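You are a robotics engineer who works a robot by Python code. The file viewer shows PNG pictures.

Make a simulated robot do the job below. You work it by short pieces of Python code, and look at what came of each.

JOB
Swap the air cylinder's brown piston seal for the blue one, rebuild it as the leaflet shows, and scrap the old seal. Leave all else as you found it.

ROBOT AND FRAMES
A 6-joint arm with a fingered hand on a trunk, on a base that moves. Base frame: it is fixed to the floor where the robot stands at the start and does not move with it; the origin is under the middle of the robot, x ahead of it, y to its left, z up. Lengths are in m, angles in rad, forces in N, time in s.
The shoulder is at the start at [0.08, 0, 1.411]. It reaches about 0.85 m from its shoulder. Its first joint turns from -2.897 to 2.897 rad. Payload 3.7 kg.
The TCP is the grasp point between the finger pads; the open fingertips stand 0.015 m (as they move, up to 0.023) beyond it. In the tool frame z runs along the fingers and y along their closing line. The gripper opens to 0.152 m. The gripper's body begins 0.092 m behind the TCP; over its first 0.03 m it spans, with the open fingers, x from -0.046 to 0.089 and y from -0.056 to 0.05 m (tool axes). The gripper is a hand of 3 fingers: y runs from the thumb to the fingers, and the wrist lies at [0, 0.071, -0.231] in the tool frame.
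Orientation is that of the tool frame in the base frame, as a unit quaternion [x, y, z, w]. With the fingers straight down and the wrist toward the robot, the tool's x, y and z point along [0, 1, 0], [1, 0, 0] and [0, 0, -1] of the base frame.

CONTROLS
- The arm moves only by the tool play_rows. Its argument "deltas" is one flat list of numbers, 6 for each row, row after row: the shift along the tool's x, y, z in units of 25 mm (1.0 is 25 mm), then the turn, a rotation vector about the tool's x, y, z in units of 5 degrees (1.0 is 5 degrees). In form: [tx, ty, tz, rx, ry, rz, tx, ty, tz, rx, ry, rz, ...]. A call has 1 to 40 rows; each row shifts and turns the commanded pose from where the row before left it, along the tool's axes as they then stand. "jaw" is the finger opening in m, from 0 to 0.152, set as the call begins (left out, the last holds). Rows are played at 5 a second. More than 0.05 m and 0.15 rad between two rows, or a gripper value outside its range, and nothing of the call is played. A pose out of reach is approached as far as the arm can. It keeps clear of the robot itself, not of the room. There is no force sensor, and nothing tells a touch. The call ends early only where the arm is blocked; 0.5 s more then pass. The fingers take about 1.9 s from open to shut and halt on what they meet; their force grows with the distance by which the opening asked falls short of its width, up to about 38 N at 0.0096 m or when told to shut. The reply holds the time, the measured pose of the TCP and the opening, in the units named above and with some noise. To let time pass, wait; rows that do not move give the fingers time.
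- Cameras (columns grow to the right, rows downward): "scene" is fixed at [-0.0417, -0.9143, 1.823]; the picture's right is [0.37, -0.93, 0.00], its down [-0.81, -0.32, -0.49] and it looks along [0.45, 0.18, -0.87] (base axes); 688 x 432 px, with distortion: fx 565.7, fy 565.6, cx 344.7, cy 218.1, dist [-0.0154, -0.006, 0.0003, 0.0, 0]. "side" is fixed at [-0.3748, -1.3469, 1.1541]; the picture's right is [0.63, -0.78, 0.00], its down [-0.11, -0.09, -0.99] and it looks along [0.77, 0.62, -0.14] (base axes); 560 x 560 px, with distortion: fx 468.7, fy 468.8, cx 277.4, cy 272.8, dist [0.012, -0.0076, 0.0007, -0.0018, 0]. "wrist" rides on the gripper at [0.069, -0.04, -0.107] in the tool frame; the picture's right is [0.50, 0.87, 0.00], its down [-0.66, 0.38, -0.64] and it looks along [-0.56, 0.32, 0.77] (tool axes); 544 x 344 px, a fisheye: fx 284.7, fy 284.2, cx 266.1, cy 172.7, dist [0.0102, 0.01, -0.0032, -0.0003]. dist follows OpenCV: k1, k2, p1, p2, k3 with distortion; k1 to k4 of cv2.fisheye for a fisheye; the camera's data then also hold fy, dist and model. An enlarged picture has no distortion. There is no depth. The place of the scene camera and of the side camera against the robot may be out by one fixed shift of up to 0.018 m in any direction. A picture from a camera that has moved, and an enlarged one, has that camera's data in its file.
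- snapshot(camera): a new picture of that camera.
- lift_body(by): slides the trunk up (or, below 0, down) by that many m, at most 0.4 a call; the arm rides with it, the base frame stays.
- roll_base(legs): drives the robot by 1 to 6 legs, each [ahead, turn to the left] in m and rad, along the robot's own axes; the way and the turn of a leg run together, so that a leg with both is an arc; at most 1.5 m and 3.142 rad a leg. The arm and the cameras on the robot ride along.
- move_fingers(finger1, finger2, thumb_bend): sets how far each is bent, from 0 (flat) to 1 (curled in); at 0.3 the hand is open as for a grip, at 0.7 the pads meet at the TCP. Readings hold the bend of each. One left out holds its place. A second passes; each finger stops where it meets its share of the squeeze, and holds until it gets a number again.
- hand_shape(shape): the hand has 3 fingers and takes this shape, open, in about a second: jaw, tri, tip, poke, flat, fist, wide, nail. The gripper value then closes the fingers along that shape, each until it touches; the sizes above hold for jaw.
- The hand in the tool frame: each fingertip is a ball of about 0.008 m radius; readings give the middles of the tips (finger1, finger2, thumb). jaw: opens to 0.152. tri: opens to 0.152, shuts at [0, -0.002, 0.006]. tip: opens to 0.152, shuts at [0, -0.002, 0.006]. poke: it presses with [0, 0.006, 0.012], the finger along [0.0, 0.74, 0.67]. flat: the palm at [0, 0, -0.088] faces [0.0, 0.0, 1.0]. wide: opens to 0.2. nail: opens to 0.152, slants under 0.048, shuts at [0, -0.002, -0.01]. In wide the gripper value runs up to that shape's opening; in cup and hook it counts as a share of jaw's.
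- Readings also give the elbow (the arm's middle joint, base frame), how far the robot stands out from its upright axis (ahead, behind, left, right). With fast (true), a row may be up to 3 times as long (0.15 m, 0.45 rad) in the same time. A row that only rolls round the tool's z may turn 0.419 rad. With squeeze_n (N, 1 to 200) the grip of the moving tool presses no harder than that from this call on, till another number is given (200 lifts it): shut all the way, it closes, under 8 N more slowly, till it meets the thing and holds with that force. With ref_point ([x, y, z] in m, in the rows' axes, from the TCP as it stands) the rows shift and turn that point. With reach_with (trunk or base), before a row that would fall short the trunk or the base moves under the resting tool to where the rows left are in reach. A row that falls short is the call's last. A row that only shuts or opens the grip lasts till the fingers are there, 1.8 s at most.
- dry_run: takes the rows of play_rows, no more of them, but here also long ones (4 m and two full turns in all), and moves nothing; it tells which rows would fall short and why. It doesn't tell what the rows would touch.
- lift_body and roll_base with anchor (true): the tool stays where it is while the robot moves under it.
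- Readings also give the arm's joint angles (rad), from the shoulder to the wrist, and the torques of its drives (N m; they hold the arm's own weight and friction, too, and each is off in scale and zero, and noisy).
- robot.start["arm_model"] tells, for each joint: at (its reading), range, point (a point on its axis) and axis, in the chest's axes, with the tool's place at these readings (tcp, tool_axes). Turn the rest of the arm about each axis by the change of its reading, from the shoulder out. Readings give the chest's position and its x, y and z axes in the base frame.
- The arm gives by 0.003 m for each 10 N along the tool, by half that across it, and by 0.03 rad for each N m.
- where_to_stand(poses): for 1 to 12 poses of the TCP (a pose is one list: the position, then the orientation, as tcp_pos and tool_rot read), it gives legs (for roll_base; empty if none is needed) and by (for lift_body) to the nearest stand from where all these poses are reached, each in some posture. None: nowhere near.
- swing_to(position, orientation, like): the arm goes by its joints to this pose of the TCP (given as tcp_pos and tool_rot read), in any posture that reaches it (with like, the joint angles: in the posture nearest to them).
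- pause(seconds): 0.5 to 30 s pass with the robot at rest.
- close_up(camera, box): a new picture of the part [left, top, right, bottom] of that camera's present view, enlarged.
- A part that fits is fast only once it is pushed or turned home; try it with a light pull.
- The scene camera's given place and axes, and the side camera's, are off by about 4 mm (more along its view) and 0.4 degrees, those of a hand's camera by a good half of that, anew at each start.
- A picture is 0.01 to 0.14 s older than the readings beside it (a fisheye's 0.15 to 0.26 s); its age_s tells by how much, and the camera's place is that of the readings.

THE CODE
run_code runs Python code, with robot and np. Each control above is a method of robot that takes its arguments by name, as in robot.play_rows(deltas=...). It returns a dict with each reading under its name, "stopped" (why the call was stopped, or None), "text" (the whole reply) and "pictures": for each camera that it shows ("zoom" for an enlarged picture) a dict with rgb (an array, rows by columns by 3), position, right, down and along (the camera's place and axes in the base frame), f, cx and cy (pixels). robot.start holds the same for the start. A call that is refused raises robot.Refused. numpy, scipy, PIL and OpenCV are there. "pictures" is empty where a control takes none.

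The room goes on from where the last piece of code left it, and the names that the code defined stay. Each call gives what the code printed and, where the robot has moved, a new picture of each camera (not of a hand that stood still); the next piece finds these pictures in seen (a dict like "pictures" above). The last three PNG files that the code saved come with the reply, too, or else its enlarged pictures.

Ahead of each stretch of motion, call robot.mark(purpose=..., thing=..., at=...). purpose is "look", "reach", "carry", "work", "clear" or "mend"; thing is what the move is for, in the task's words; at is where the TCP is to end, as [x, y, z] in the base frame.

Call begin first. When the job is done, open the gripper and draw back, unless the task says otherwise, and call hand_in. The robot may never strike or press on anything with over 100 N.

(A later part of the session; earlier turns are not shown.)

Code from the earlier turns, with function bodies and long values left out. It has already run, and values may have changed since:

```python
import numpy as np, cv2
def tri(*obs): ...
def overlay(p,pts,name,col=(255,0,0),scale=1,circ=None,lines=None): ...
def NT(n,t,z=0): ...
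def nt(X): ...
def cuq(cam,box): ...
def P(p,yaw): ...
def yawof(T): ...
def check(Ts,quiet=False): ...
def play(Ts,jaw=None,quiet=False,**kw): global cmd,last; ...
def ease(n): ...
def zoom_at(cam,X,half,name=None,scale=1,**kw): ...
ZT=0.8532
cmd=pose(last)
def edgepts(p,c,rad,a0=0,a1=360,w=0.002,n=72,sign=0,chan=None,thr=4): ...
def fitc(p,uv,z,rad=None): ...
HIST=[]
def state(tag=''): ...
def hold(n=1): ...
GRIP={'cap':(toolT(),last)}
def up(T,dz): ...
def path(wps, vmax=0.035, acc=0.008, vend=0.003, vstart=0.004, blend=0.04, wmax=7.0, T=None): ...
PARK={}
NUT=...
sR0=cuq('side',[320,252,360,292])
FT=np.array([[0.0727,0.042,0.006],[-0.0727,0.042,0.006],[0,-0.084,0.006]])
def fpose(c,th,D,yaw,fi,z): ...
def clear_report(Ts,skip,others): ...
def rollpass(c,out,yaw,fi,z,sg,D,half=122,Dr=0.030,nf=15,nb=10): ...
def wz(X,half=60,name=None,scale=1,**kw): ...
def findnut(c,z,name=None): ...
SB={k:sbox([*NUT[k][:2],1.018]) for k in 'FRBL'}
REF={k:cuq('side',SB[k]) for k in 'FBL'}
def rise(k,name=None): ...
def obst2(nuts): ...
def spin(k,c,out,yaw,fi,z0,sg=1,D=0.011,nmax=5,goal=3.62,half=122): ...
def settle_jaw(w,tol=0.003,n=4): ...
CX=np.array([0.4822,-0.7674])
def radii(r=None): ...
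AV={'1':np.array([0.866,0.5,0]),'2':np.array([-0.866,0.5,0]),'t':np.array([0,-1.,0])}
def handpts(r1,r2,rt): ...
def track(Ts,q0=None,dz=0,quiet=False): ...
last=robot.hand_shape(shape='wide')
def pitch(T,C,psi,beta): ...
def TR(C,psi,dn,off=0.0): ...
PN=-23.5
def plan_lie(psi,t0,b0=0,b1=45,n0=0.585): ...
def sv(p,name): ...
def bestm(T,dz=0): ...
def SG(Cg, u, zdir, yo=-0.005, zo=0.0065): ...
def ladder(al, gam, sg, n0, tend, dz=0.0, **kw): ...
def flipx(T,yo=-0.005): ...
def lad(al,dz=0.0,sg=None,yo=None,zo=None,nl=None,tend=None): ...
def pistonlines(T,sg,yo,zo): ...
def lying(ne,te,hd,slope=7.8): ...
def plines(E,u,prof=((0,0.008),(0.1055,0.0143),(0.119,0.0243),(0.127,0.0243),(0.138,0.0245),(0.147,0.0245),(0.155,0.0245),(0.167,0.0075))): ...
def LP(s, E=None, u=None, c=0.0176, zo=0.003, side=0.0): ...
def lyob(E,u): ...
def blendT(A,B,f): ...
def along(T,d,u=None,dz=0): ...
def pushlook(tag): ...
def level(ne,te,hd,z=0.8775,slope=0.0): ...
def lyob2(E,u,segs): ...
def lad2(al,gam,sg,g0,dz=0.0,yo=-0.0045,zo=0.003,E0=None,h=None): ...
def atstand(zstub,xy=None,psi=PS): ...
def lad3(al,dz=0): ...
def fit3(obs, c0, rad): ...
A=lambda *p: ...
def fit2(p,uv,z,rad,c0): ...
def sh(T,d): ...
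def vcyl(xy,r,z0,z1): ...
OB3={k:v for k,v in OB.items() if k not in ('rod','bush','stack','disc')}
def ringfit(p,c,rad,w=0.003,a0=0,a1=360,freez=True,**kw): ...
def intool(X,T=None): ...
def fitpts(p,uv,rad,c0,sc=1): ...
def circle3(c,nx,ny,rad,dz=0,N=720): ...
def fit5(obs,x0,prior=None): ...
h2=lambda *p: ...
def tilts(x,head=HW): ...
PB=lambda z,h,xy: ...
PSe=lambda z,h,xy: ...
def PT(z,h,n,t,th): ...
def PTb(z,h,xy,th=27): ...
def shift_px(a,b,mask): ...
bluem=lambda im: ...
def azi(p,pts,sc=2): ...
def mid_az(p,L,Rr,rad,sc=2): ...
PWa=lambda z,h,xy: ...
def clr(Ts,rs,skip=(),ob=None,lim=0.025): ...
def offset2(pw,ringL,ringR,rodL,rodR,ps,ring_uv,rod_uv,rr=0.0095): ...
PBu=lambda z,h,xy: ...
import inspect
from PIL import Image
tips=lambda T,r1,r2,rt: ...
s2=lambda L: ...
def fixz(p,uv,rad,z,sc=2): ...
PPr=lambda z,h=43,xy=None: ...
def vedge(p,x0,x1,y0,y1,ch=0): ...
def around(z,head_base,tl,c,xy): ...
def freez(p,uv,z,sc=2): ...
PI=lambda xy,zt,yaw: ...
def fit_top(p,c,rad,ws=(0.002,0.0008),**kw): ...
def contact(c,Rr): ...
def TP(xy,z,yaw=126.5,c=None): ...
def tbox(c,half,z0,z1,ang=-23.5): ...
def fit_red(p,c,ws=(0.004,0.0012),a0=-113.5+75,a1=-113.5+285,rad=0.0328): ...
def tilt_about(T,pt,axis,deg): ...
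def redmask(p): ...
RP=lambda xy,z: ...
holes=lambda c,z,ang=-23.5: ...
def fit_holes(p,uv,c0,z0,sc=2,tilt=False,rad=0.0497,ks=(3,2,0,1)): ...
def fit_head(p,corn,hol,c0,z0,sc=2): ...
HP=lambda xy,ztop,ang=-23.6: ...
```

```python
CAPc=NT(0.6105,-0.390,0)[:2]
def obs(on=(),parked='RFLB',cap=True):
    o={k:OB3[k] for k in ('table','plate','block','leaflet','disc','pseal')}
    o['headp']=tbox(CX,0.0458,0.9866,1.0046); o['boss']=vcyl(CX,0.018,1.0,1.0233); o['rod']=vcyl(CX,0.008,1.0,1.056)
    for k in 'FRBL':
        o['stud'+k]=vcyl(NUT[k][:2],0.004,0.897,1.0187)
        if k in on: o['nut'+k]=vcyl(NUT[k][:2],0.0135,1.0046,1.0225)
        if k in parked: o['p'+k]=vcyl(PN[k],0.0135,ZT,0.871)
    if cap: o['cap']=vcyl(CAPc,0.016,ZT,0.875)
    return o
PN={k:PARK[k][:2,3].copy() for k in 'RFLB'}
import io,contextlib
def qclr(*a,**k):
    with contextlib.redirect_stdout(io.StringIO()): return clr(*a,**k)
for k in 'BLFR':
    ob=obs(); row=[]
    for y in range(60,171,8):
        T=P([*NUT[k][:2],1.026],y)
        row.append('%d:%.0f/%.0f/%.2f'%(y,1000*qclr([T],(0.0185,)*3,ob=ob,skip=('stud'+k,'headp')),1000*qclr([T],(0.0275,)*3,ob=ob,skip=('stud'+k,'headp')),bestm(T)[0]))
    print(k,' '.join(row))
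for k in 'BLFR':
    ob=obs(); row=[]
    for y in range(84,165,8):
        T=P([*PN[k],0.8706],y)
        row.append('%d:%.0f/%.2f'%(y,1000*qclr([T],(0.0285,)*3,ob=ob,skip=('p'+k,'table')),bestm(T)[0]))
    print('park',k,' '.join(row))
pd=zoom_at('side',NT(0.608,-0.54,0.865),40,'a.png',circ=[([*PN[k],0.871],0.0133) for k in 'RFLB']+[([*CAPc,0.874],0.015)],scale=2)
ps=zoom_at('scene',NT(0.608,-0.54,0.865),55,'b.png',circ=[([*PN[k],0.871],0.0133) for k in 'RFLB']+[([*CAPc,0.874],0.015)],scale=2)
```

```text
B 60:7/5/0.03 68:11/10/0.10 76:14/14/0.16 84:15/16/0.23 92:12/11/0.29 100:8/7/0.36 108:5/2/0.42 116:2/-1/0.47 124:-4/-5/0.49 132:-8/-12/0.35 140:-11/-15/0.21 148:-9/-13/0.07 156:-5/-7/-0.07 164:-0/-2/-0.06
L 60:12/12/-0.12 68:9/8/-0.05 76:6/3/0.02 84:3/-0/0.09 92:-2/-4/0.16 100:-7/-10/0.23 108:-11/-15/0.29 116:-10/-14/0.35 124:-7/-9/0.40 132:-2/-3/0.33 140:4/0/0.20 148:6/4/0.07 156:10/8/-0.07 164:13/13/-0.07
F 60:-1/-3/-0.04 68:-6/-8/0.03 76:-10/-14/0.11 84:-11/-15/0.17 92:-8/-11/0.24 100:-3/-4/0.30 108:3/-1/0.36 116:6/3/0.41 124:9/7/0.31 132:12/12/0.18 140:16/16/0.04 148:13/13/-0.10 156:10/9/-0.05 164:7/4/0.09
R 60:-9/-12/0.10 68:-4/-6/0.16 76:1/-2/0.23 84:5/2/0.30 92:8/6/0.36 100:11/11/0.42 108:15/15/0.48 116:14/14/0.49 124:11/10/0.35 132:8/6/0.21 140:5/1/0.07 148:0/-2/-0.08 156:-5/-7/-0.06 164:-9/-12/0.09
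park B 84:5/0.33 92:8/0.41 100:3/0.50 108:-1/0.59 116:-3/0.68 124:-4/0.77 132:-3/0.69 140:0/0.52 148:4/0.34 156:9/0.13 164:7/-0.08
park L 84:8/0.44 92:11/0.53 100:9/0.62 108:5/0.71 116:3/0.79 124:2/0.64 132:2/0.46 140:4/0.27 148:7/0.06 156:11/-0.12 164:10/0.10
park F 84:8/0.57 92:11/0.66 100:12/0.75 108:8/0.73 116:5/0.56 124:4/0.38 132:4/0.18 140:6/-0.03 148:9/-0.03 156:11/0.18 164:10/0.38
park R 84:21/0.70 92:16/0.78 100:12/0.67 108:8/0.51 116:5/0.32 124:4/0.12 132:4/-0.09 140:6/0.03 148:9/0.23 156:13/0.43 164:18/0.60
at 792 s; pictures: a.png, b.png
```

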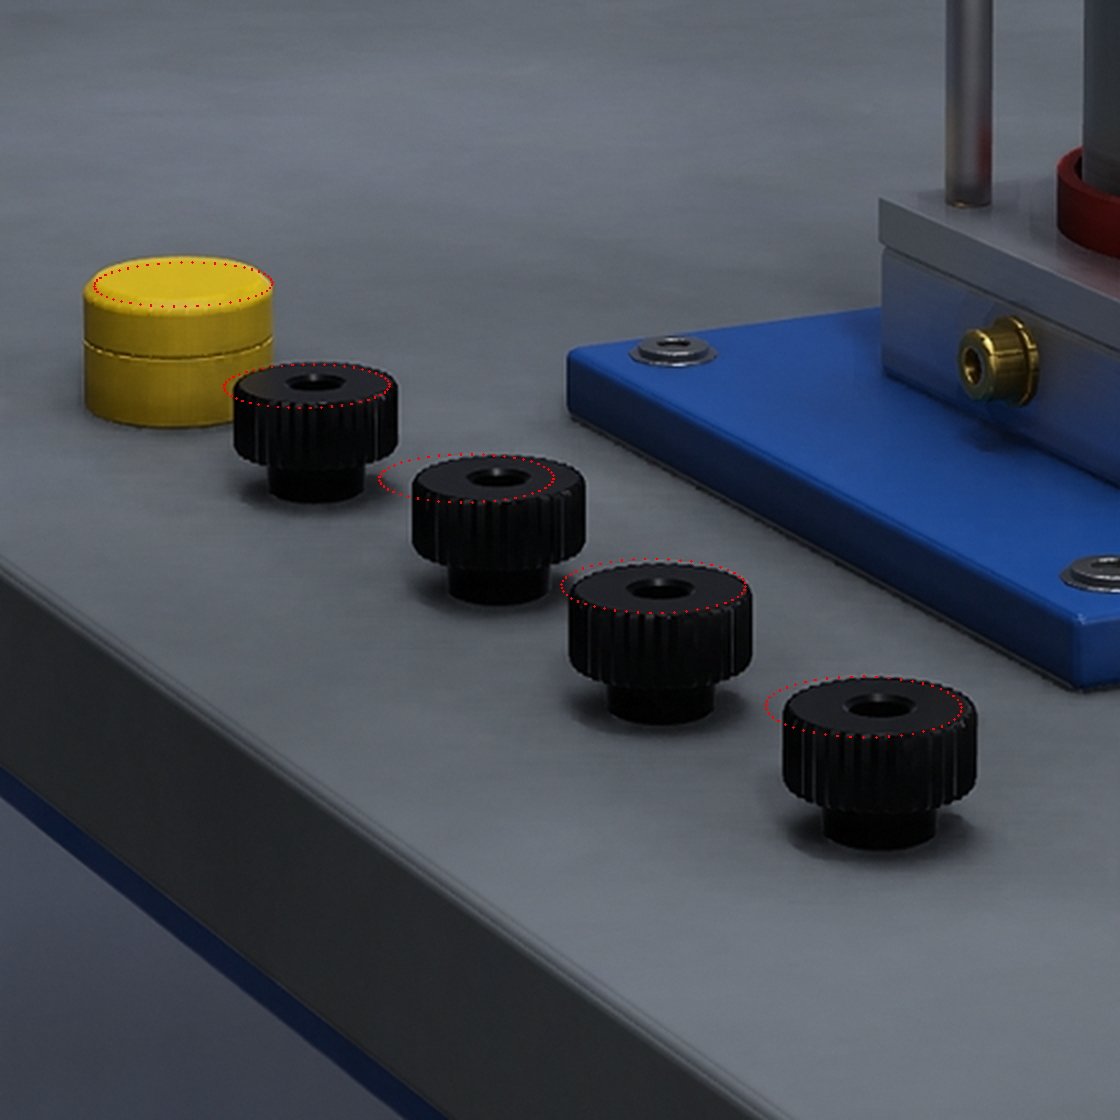

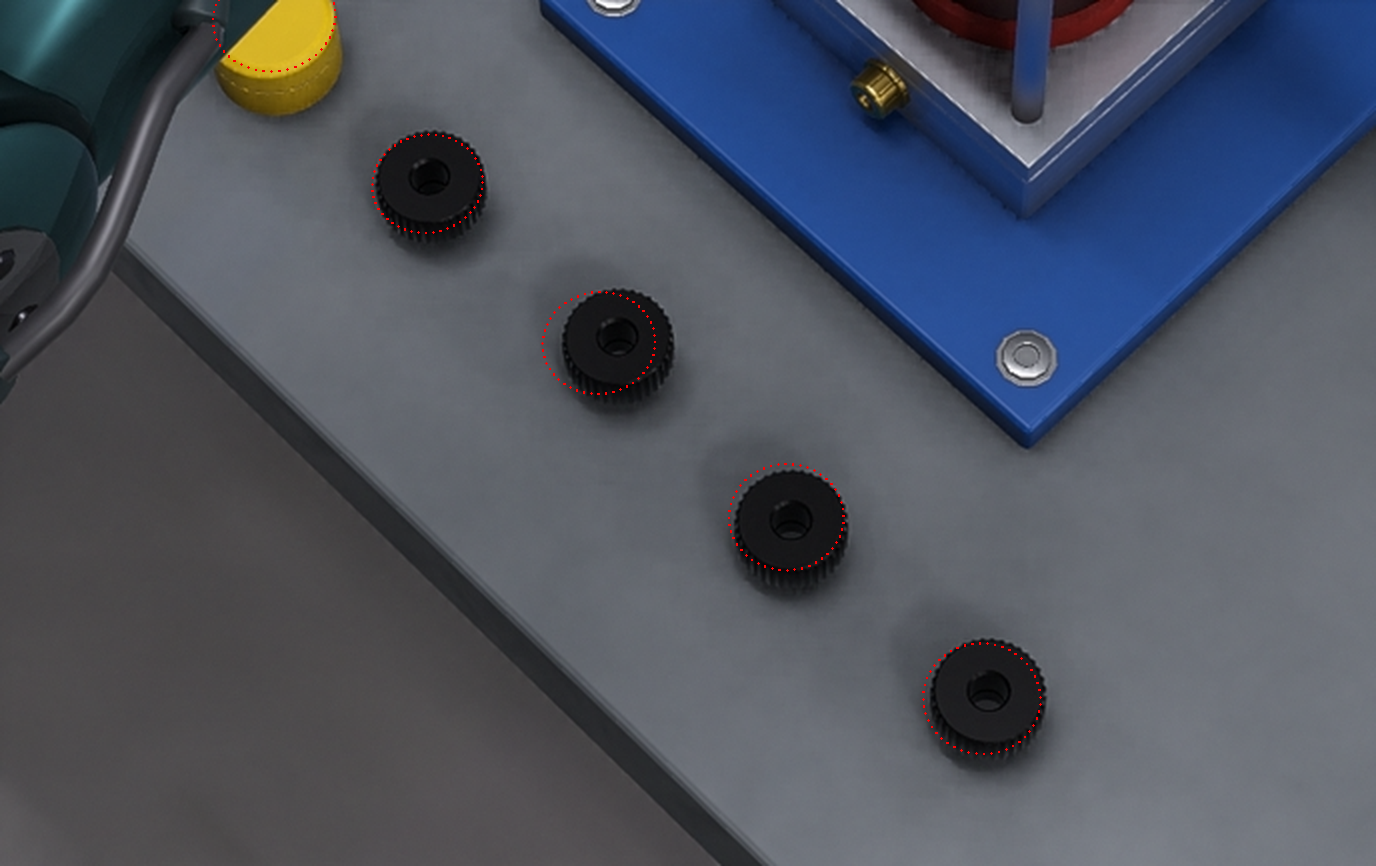

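```python
h2_=lambda u,v:((u+0.5)/2-0.5,(v+0.5)/2-0.5)
for k,a,b in (('B',(316,383),(430,176)),('L',(499,478),(617,337)),('F',(660,589),(791,520)),('R',(880,706),(988,691))):
    X,res=tri((pd,*h2_(*a)),(ps,*h2_(*b))); print(k,np.round(X,4),res,np.round(nt(X),4)); PN[k]=X[:2].copy()
ON=[]; PK=list('BLFR')
ob=obs(ON,PK)
A_=P([*PN['B'],0.892],92)
U0=up(cmd,-0.0012)
wps=[P([*CX,1.078],124),P(NT(0.69,-0.485,1.07),116),P(NT(0.615,-0.452,0.97),100),up(A_,0.035),(A_,0.012)]
Ts=path(wps,vmax=0.030,vstart=0.004,blend=[0.012,0.03,0.04,0.015],T=U0)
assert track(Ts)>0.03
assert clr(Ts[1:],(0.030,)*3,ob=ob,skip=('headp',))>0.003
robot.mark(purpose='clear',thing='head',at=list(wps[0][:3,3]))
play([U0,U0],jaw=0.044,squeeze_n=200,quiet=True); settle_jaw(0.044); state('let go'); print(radii())
robot.mark(purpose='reach',thing='knurled nut',at=[*PN['B'],0.8706])
play(Ts,quiet=True); state('above nut')
f=findnut(PN['B'],0.8695,'a.png'); print(f,(f[0][:2]-PN['B'])*1000)
Image.fromarray(np.hstack([REF['F']['rgb'],cuq('side',SB['F'])['rgb']])).save('b.png')
```

```text
B [ 0.38  -0.654  0.871] [0.0001, 0.0001] [ 0.609 -0.448  0.871]
L [ 0.357 -0.712  0.871] [0.0002, 0.0002] [ 0.611 -0.511  0.871]
F [ 0.328 -0.768  0.871] [0.0001, 0.0001] [ 0.607 -0.573  0.871]
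R [ 0.306 -0.825  0.871] [0.0002, 0.0002] [ 0.61  -0.635  0.871]
rows 16 min margin 0.20 @6 max jump 0.13 min |q6| 1.50 end q [-0.318  0.034  0.     1.693 -0.7   -1.656 -1.713]
rod 3.3@3(ft.2)  boss 5.7@0(f1.2)  pB 14.0@14(f1.2)  studR 14.4@0(ft.2)  cap 15.2@14(f2.2)  studF 15.5@0(f1.2)  pL 20.0@14(ft.2)  studL 24.3@5(ft.2)  table 24.4@14(f1.2)  studB 24.8@0(f2.2)
let go cam-cmd mm [-3.1  1.5  1.4] [ 0.02 -0.    0.15] | read-cmd [-1.3  2.5  2.2] [ 0.16 -0.24  0.07] | grip c [0.1 0.1] dia 43.2 tipz [0.006 0.006 0.006] tq [1.07, 13.57, -0.07, 5.11, -0.31, 0.59, 0.1]
[0.03 0.03 0.03]
above nut cam-cmd mm [-1.5  2.   1.6] [ 0.01 -0.19  0.24] | read-cmd [0.2 1.4 1.2] [ 0.12 -0.34  0.18] | grip c [0.1 0.1] dia 43.2 tipz [0.006 0.006 0.006] tq [1.5, 7.46, 0.0, 4.83, -0.5, 0.12, 0.1]
(array([ 0.379, -0.656,  0.87 ]), 0.0002841837915476446, 60) [-0.91  -2.617]
at 797 s; pictures: scene, wrist, side, a.png, b.png
```

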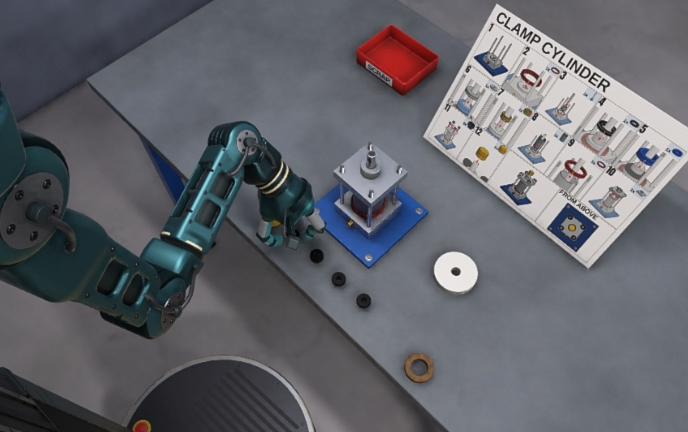

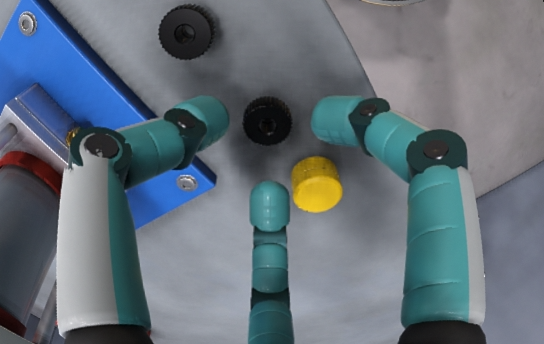

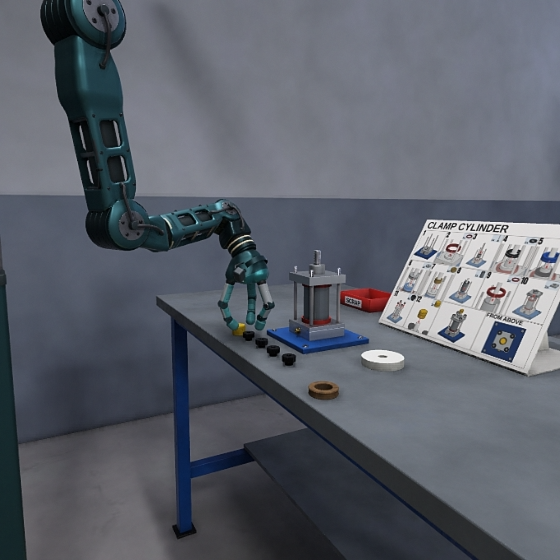

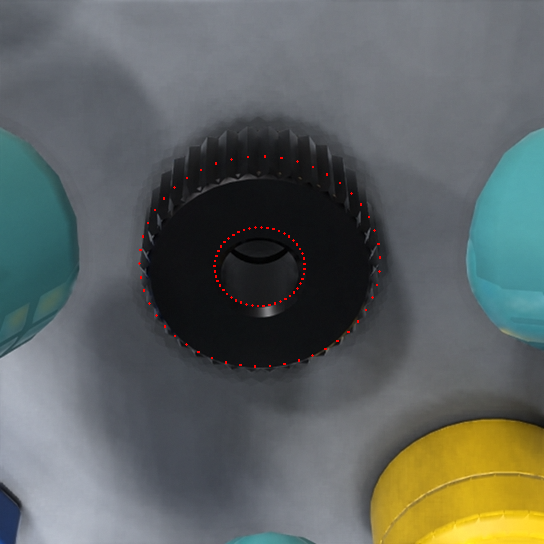

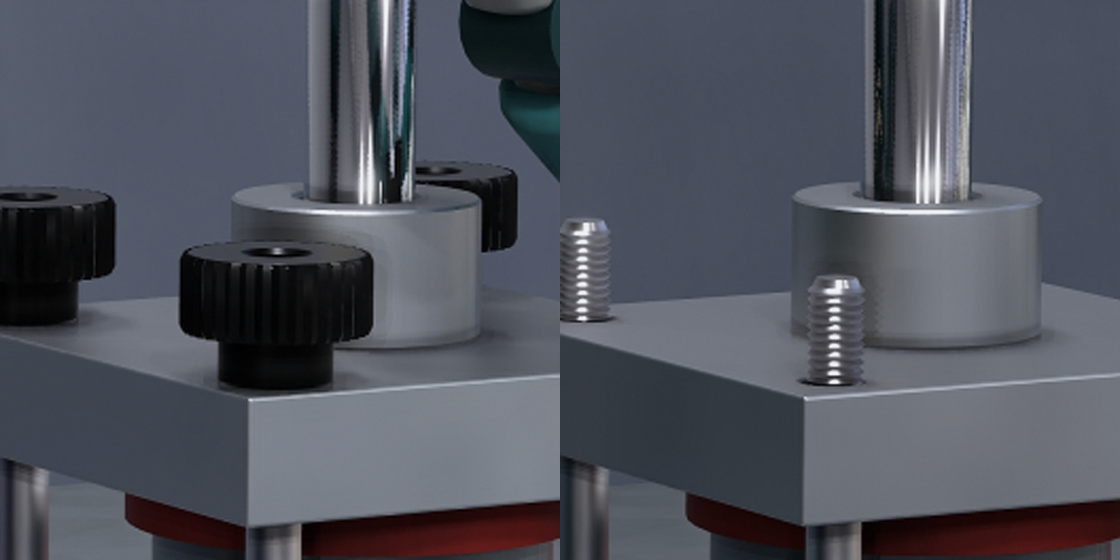

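```python
def findnut2(c,z,name=None):
    c=np.array([c[0],c[1],z]); p=wz(c,55); y=yawof(cmd)
    for w in (0.005,0.0015):
        uv=edgepts(p,c,0.0130,w=w,chan=[1,1,1],sign=1,thr=5,a0=y-60-95,a1=y-60+95,n=60)
        x,e=fitc(p,uv,z,0.0126); c=np.array([x[0],x[1],z])
    if name: overlay(p,None,name,circ=[(c,0.0126),(c,0.005)])
    return c,e,len(uv)
f=findnut2(PN['B'],0.8693,'a.png'); print(f,(f[0][:2]-PN['B'])*1000)
cg=PN['B']+np.clip(f[0][:2]-PN['B'],-0.002,0.002)
G=P([*cg,0.8685],92)
assert clr([G],(0.030,)*3,ob=ob,skip=('pB','table'))>0.003
play(path([G],vmax=0.009,vstart=0.004,vend=0.002),quiet=True)
play(hold(1),jaw=0,squeeze_n=10,quiet=True); play(hold(1),quiet=True); state('nut grip'); print(radii())
pd=zoom_at('side',[*PN['B'],0.868],20,'b.png')
pw=wz([*cg,0.869],55,'c.png',circ=[([*cg,0.869],0.0126),([*cg,0.869],0.005)])
```

```text
(array([ 0.38 , -0.656,  0.869]), 0.00011937720230735267, 60) [-0.035 -2.155]
pL 7.6@0(ft.2)  cap 8.9@0(f2.2)  plate 22.2@0(f2.2)
nut grip cam-cmd mm [-0.7  2.9  0.9] [ 0.1  -0.22  0.14] | read-cmd [0.2 0.9 2. ] [ 0.12 -0.34  0.18] | grip c [ 0.2 -0.2] dia 20.7 tipz [0.006 0.006 0.005] tq [0.85, 8.17, 0.09, 4.78, -0.55, 0.07, 0.08]
[0.018 0.018 0.019]
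at 800 s; pictures: scene, wrist, side, a.png, b.png, c.png
```

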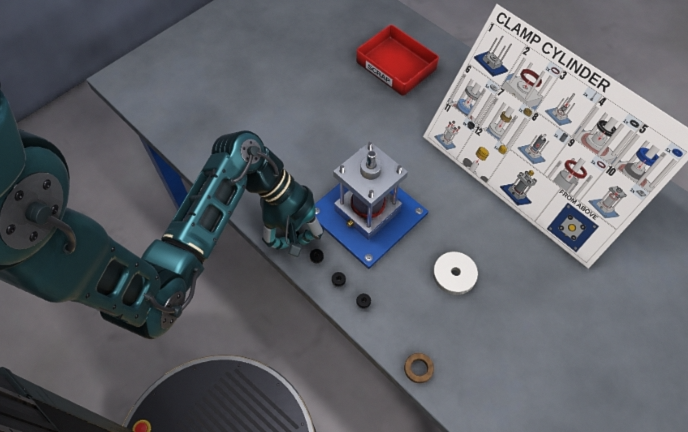

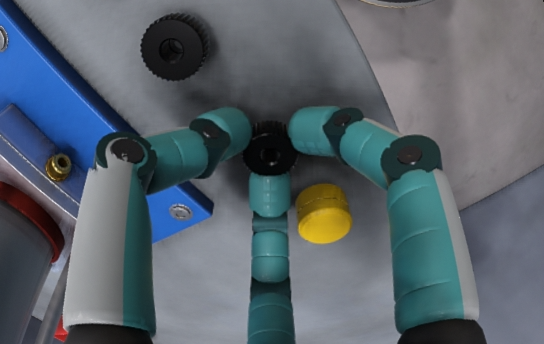

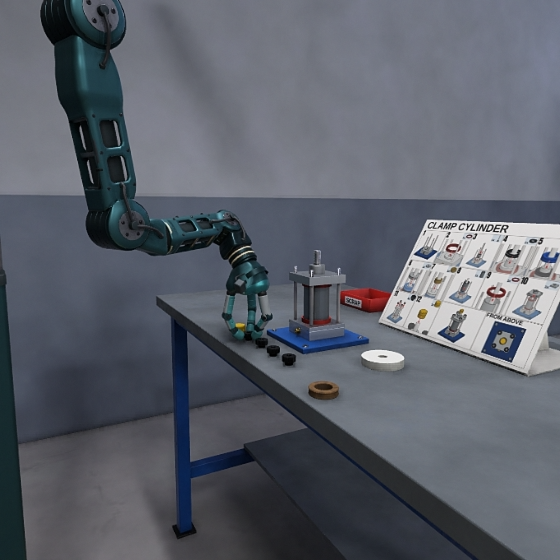

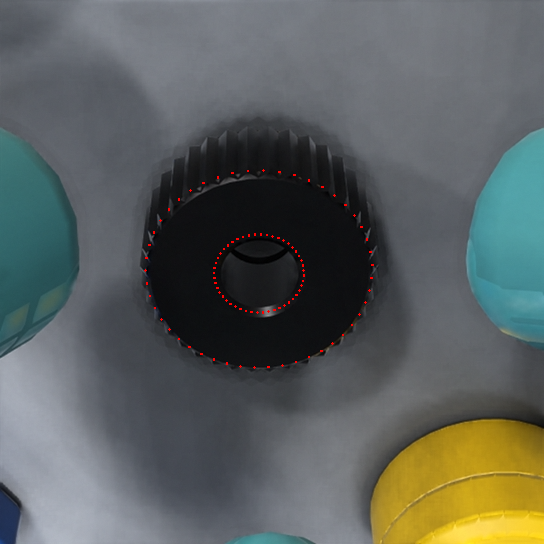

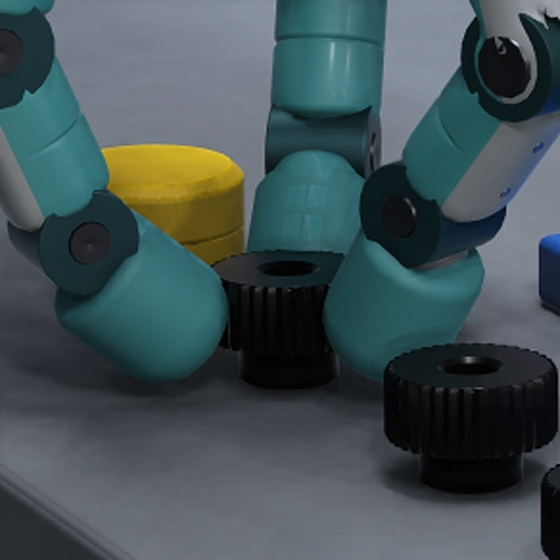

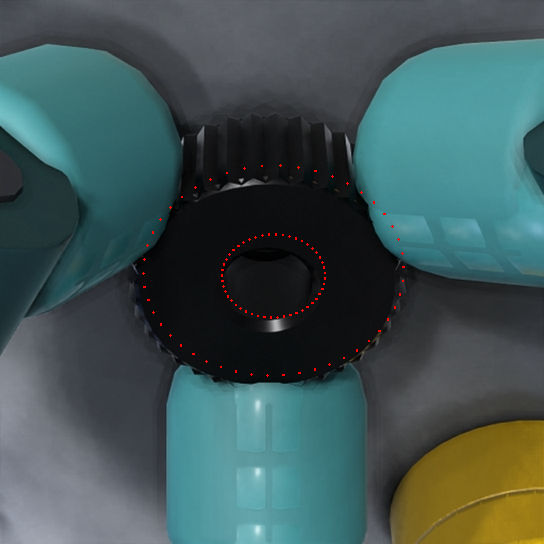

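```python
PK.remove('B'); ob=obs(ON,PK)
k='B'; aim=NUT[k][:2]+np.array([0.0012,-0.0015]); yw=106
E=P([*aim,1.0405],yw)
wps=[(up(cmd,0.05),0.02),P(NT(0.65,-0.43,1.02),100),P(NT(0.73,-0.44,1.066),105),(P([*aim,1.066],yw),0.02),(E,0.007)]
Ts=path(wps,vmax=0.03,vstart=0.004,acc=0.006,blend=[0.03,0.04,0.025,0.012])
assert track(Ts)>0.03
assert clr(Ts,(0.0185,)*3,ob=ob,skip=('table',))>0.003
def nutclr(Ts,ob,skip=()):
    X=np.array([(T@[0,0,z,1])[:3] for T in Ts for z in (0.004,0.010)]); rr=np.tile([0.015,0.010],len(Ts))
    return {k:round(float((f(X)-rr).min()*1000),1) for k,f in ob.items() if k not in skip and (f(X)-rr).min()<0.015}
print(nutclr(Ts[1:],ob))
robot.mark(purpose='carry',thing='knurled nut',at=[*NUT[k][:2],1.024])
play(Ts,quiet=True); state('over stud'); print(radii())
def look_nut(k,aim):
    z=cmd[2,3]
    pd=zoom_at('side',[*NUT[k][:2],1.025],16,'a.png',scale=2,circ=[([*NUT[k][:2],z+0.0015],0.0126),([*NUT[k][:2],z-0.016],0.008),([*NUT[k][:2],1.0187],0.003,(0,255,0))])
    pw=wz([*aim,1.028],50,'b.png',scale=2,circ=[([*aim,z+0.0015],0.0126),([*aim,z+0.0015],0.005),([*aim,1.0187],0.003,(0,255,0)),([*aim,1.0046],0.005,(0,255,255))])
    ps=zoom_at('scene',[*NUT[k][:2],1.025],16,'c.png',circ=[([*NUT[k][:2],z+0.0015],0.0126),([*NUT[k][:2],1.0187],0.003,(0,255,0))])
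    return pd,pw,ps
pd,pw,ps=look_nut(k,aim)
```

```text
rows 19 min margin 0.12 @7 max jump 0.09 min |q6| 1.60 end q [-0.103  0.546  0.     1.499 -0.596 -1.639 -2.252]
rod 8.5@18(f1.1)  studB 11.2@18(f1.2)  boss 12.7@18(f1.2)  cap 14.0@0(f2.1)  pL 15.6@0(ft.1)  headp 20.2@18(f1.2)  studL 22.3@8(ft.2)
{'table': 14.9, 'studB': 1.8}
over stud cam-cmd mm [-1.9  1.2  0.3] [-0.06 -0.09  0.21] | read-cmd [-2.   0.2 -0.7] [ 0.02 -0.11  0.1 ] | grip c [-0.6 -0.7] dia 19.7 tipz [0.006 0.006 0.005] tq [1.06, 16.52, 0.26, 4.71, -0.42, 0.42, 0.09]
[0.017 0.018 0.019]
at 804 s; pictures: scene, wrist, side, a.png, b.png, c.png
```

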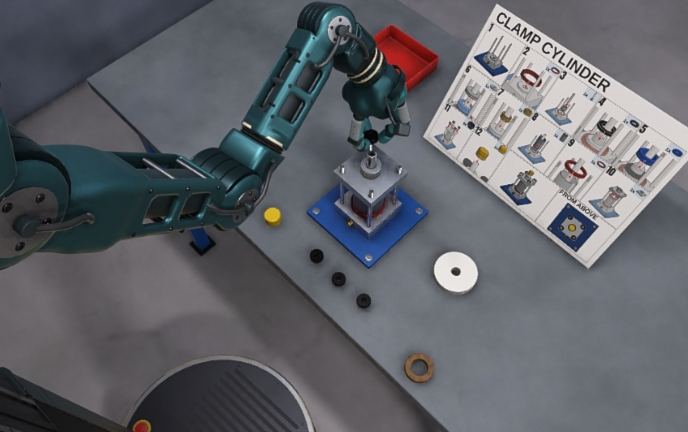

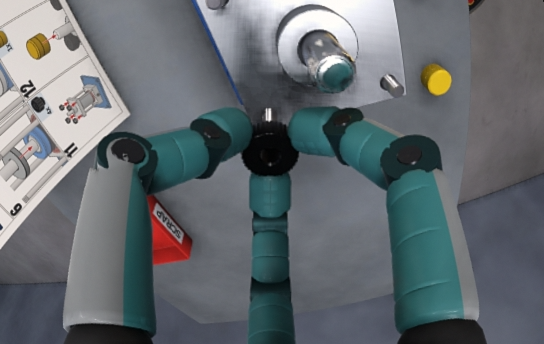

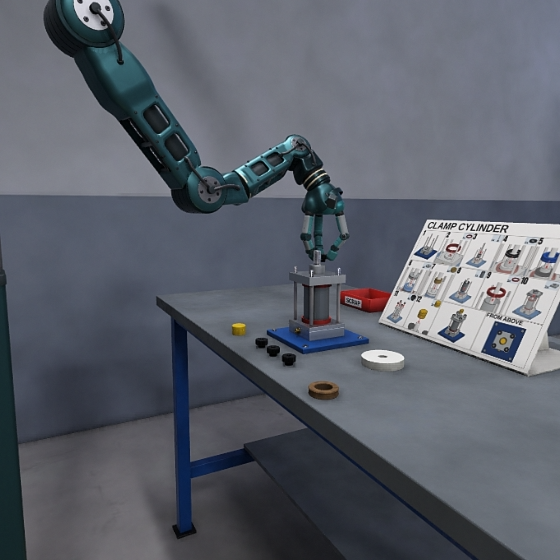

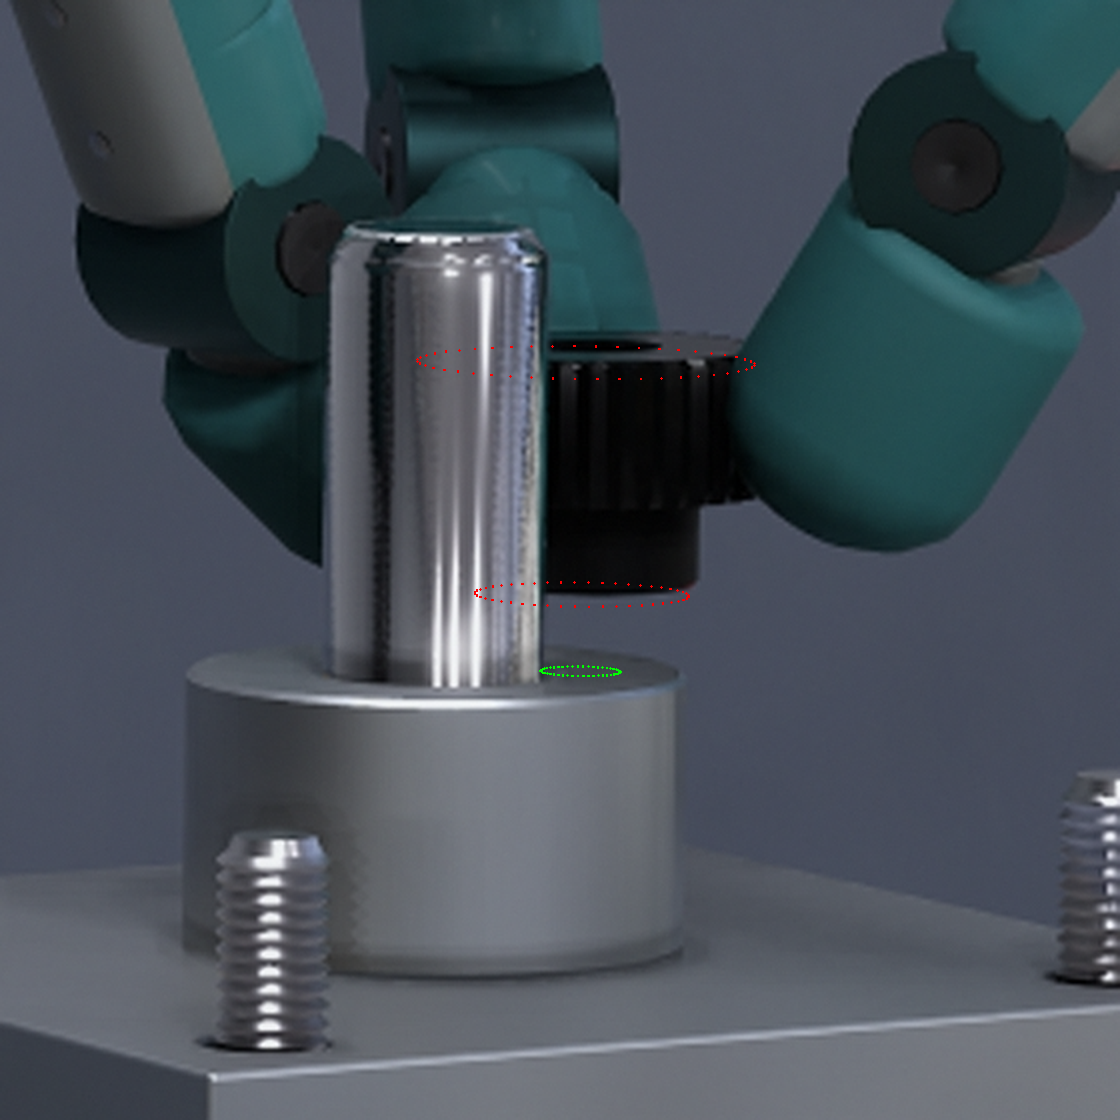

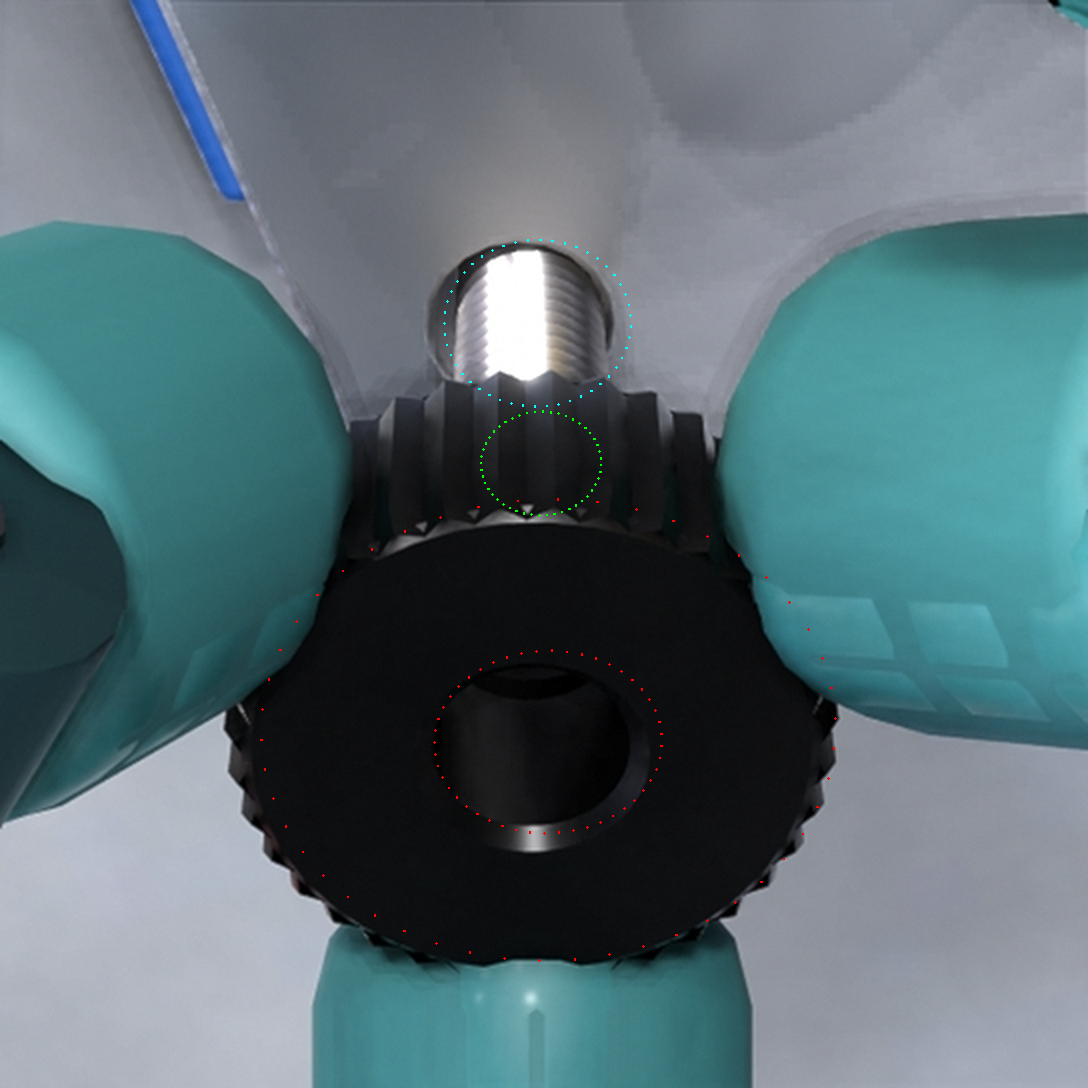

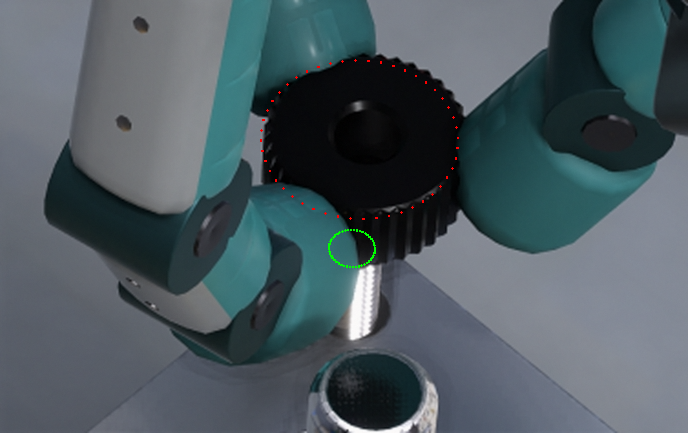

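```python
aim=aim+np.array([-0.0002,0.0003])
E=P([*aim,1.0222],yw)
play(path([E],vmax=0.004,vstart=0.002,vend=0.002,acc=0.002),quiet=True); state('on stud'); print(radii())
print(rise('B','a.png'))
pw=wz([*aim,1.02],50,'b.png')
```

```text
on stud cam-cmd mm [-1.5  2.3  0. ] [-0.14 -0.17  0.13] | read-cmd [0.5 2.  0.7] [ 0.03 -0.23  0.1 ] | grip c [-0.6 -0.7] dia 19.7 tipz [0.006 0.006 0.005] tq [0.91, 15.64, -0.3, 4.68, -0.41, 0.11, -0.02]
[0.017 0.018 0.019]
(3.77, 5, 0.05)
at 806 s; pictures: scene, wrist, side, a.png, b.png
```

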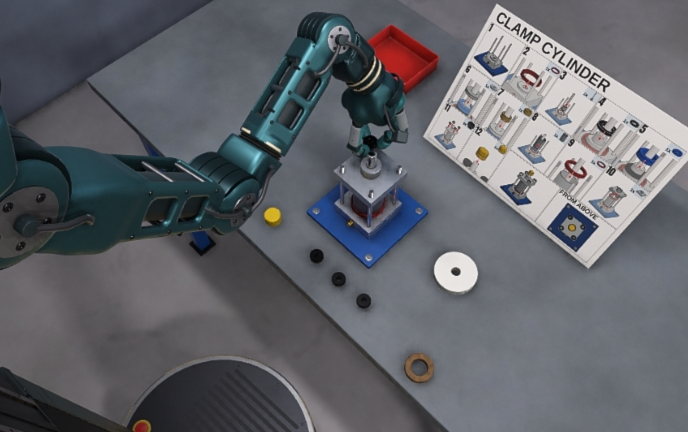

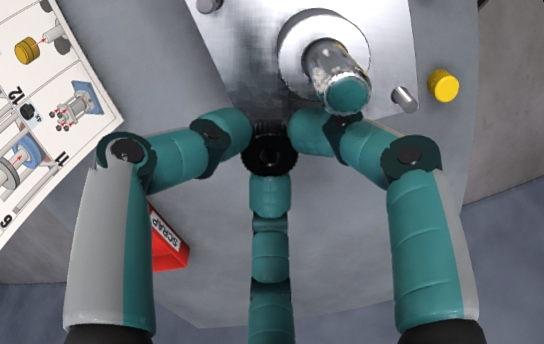

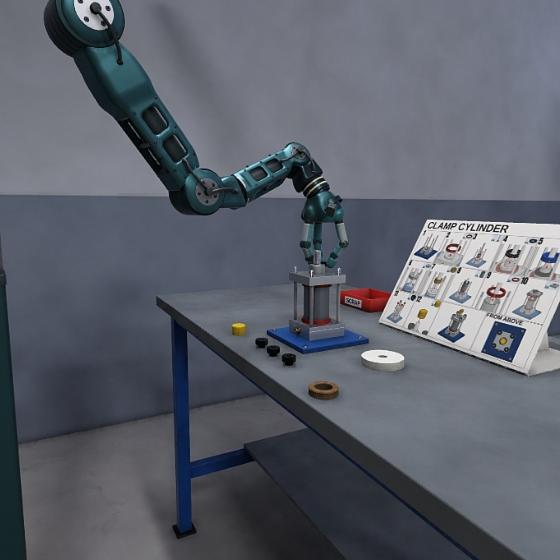

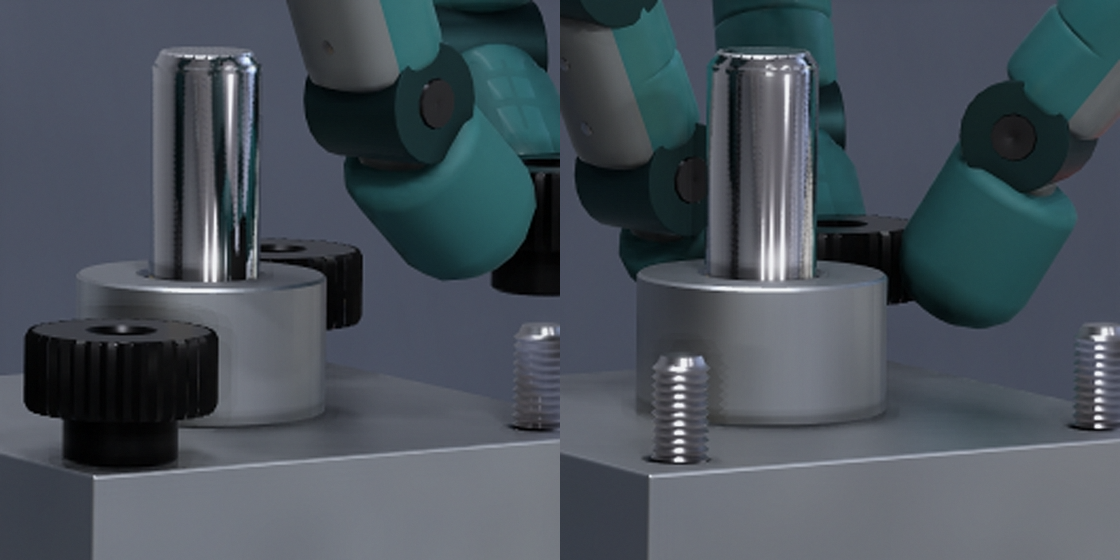

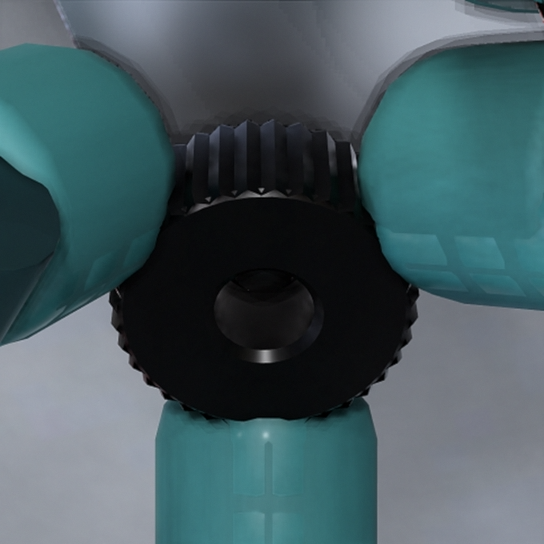

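```python
Ts=[P([*aim,1.0222-0.0008*s],106-38*s) for s in ease(5)]
assert track(Ts)>0.03 and clr(Ts,(0.0185,)*3,ob=ob,skip=('studB','headp'))>0.002
robot.mark(purpose='work',thing='start the nut on its thread',at=list(Ts[-1][:3,3]))
play(Ts,quiet=True); state('started'); print(radii())
print(rise('B','a.png'))
# plan the rolling passes
out,yawr,fi=21.5,94,1
S_=fpose(NUT['B'],out+122,0.030,yawr,fi,1.0215)
Tp=rollpass(NUT['B'],out,yawr,fi,1.0215,-1,0.011)
clear_report(Tp,(fi,'B'),obst2(['B'])); print(check(Tp)); print(np.round(S_[:3,3],4),np.round(nt(S_[:3,3]),4))
ON.append('B'); ob=obs(ON,PK)
clr(Tp,(0.084,)*3,ob=ob,skip=('nutB','studB'))
```

```text
rows 5 min margin 0.11 @4 max jump 0.14 min |q6| 1.64 end q [-0.12   0.672  0.     1.187 -0.733 -1.897 -1.635]
boss 6.6@0(f1.2)  rod 12.0@0(f1.1)  studR 23.7@4(ft.1)
started cam-cmd mm [-2.   3.1  1.5] [-0.08 -0.14  0.01] | read-cmd [0.3 2.2 1.2] [-0.02 -0.11 -0.01] | grip c [-1.  -0.2] dia 19.7 tipz [0.006 0.005 0.004] tq [1.28, 15.91, -0.26, 4.01, -0.9, -0.54, -0.06]
[0.017 0.019 0.018]
(nan, 0, 0)
{}
rows 29 min margin 0.247 at 26 [-0.029  0.363  0.     1.745 -0.654 -1.76  -2.192] jump 0.07
0.24664160706908955
[ 0.435 -0.778  1.022] [ 0.709 -0.54   1.022]
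headp 2.9@0(f2.2)  boss 13.3@28(f2.2)  rod 13.5@0(f2.1)  studF 15.3@21(f1.2)
at 807 s; pictures: scene, wrist, side, a.png
```

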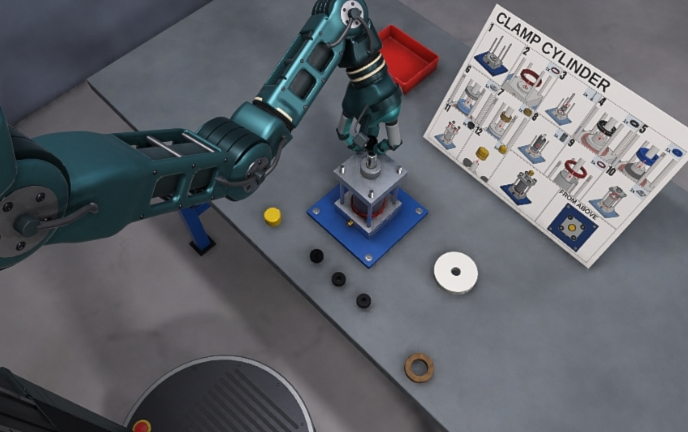

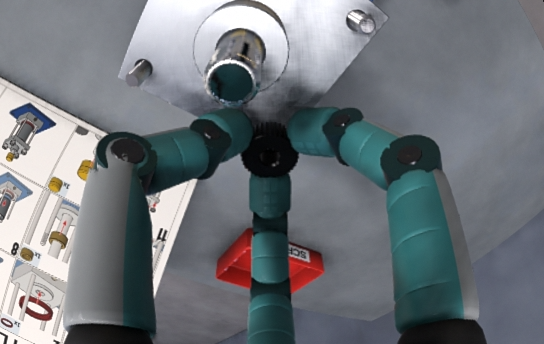

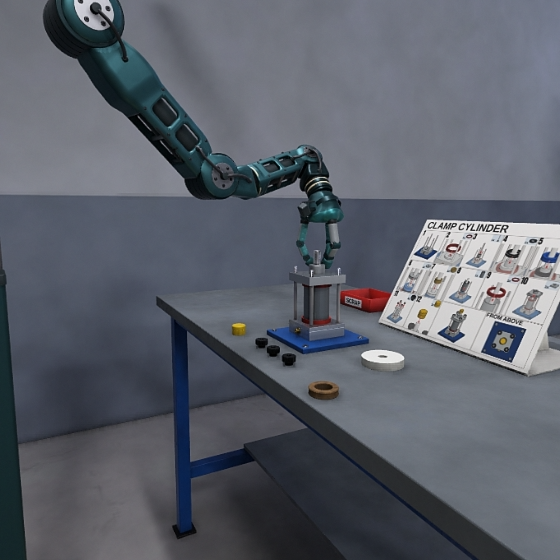

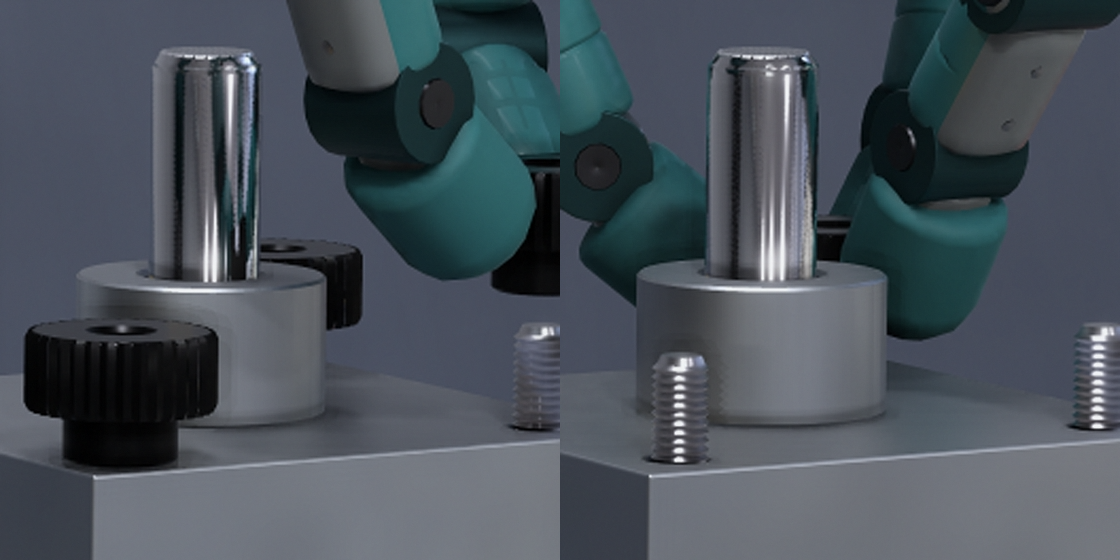

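```python
def clr_t(Ts,r0,r1,ob,skip=(),lags=(-1,0,1,2),rate=0.008):
    best=(9,None)
    for lag in lags:
        for i,T in enumerate(Ts):
            r=r0+np.sign(r1-r0)*min(abs(r1-r0),max(0,(i+1-lag))*rate)
            H,nm=handpts(r,r,r); X=H[:,:3]@T[:3,:3].T+T[:3,3]
            for k,f in ob.items():
                if k in skip: continue
                d=f(X)-H[:,3]; j=int(np.argmin(d))
                if d[j]<best[0]: best=(d[j],(k,i,nm[j],lag,round(r,3)))
    return best
def to_roll(k,out,yawr,fi,z,half=122,zc=1.048,via=None):
    S_=fpose(NUT[k],out+half,0.028,yawr,fi,z)
    a=cmd.copy(); a[2,3]=zc; b=S_.copy(); b[2,3]=zc
    return hold(1)+path([(a,0.012)]+([via] if via is not None else [])+[(b,0.018),(S_,0.01)],vmax=0.018,vstart=0.005,blend=0.012)
Ts=to_roll('B',out,yawr,fi,1.0215)
print(track(Ts)); print(clr_t(Ts[:3],0.0185,0.084,ob,skip=('nutB','studB','headp'))); print(clr_t(Ts,0.0185,0.084,ob,skip=('nutB','studB','headp')))
print(clr_t(Ts[2:],0.034,0.084,ob,skip=('headp',)))
```

```text
rows 13 min margin 0.05 @3 max jump 0.11 min |q6| 1.75 end q [ 0.012  0.338  0.     1.785 -0.64  -1.752 -2.229]
0.051171923953104104
(np.float64(0.010296571879317006), ('boss', 0, 'ft.2', 0, np.float64(0.026)))
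(np.float64(0.010296571879317006), ('boss', 0, 'ft.2', 0, np.float64(0.026)))
(np.float64(0.006288506575129161), ('nutB', 10, 'f2.2', -1, np.float64(0.084)))
at 807 s; pictures: none, as the robot has not moved
```

```python
robot.mark(purpose='reach',thing='side of the knurled nut',at=list(Ts[-1][:3,3]))
play(Ts,jaw=0.152,squeeze_n=200,quiet=True); state('straddle'); print(last['fingertips'],rise('B','a.png'))
assert np.abs(radii()-0.084).max()<0.004
robot.mark(purpose='work',thing='spin the knurled nut down',at=list(Ts[-1][:3,3]))
spin('B',NUT['B'],out,yawr,fi,1.0195,sg=-1,nmax=1,goal=0.3)
```

```text
straddle cam-cmd mm [-2.1  2.2  1.5] [ 0.23 -0.1  -0.28] | read-cmd [-0.9  2.3  1.4] [ 0.24 -0.22 -0.33] | grip c [ 0.7 -0.2] dia 152.6 tipz [0.006 0.005 0.007] tq [0.4, 12.24, -0.17, 4.5, -0.41, 0.48, 0.14]
[[0.0734, 0.0426, 0.0058], [-0.0726, 0.0414, 0.0054], [0.0, -0.0845, 0.007]] (3.64, 5, 0.01)
821.3 rise (2.71, 5, 0.01) [-0.0726, 0.0414, 0.0054]
at 821 s; pictures: scene, wrist, side, a.png, b.png
```

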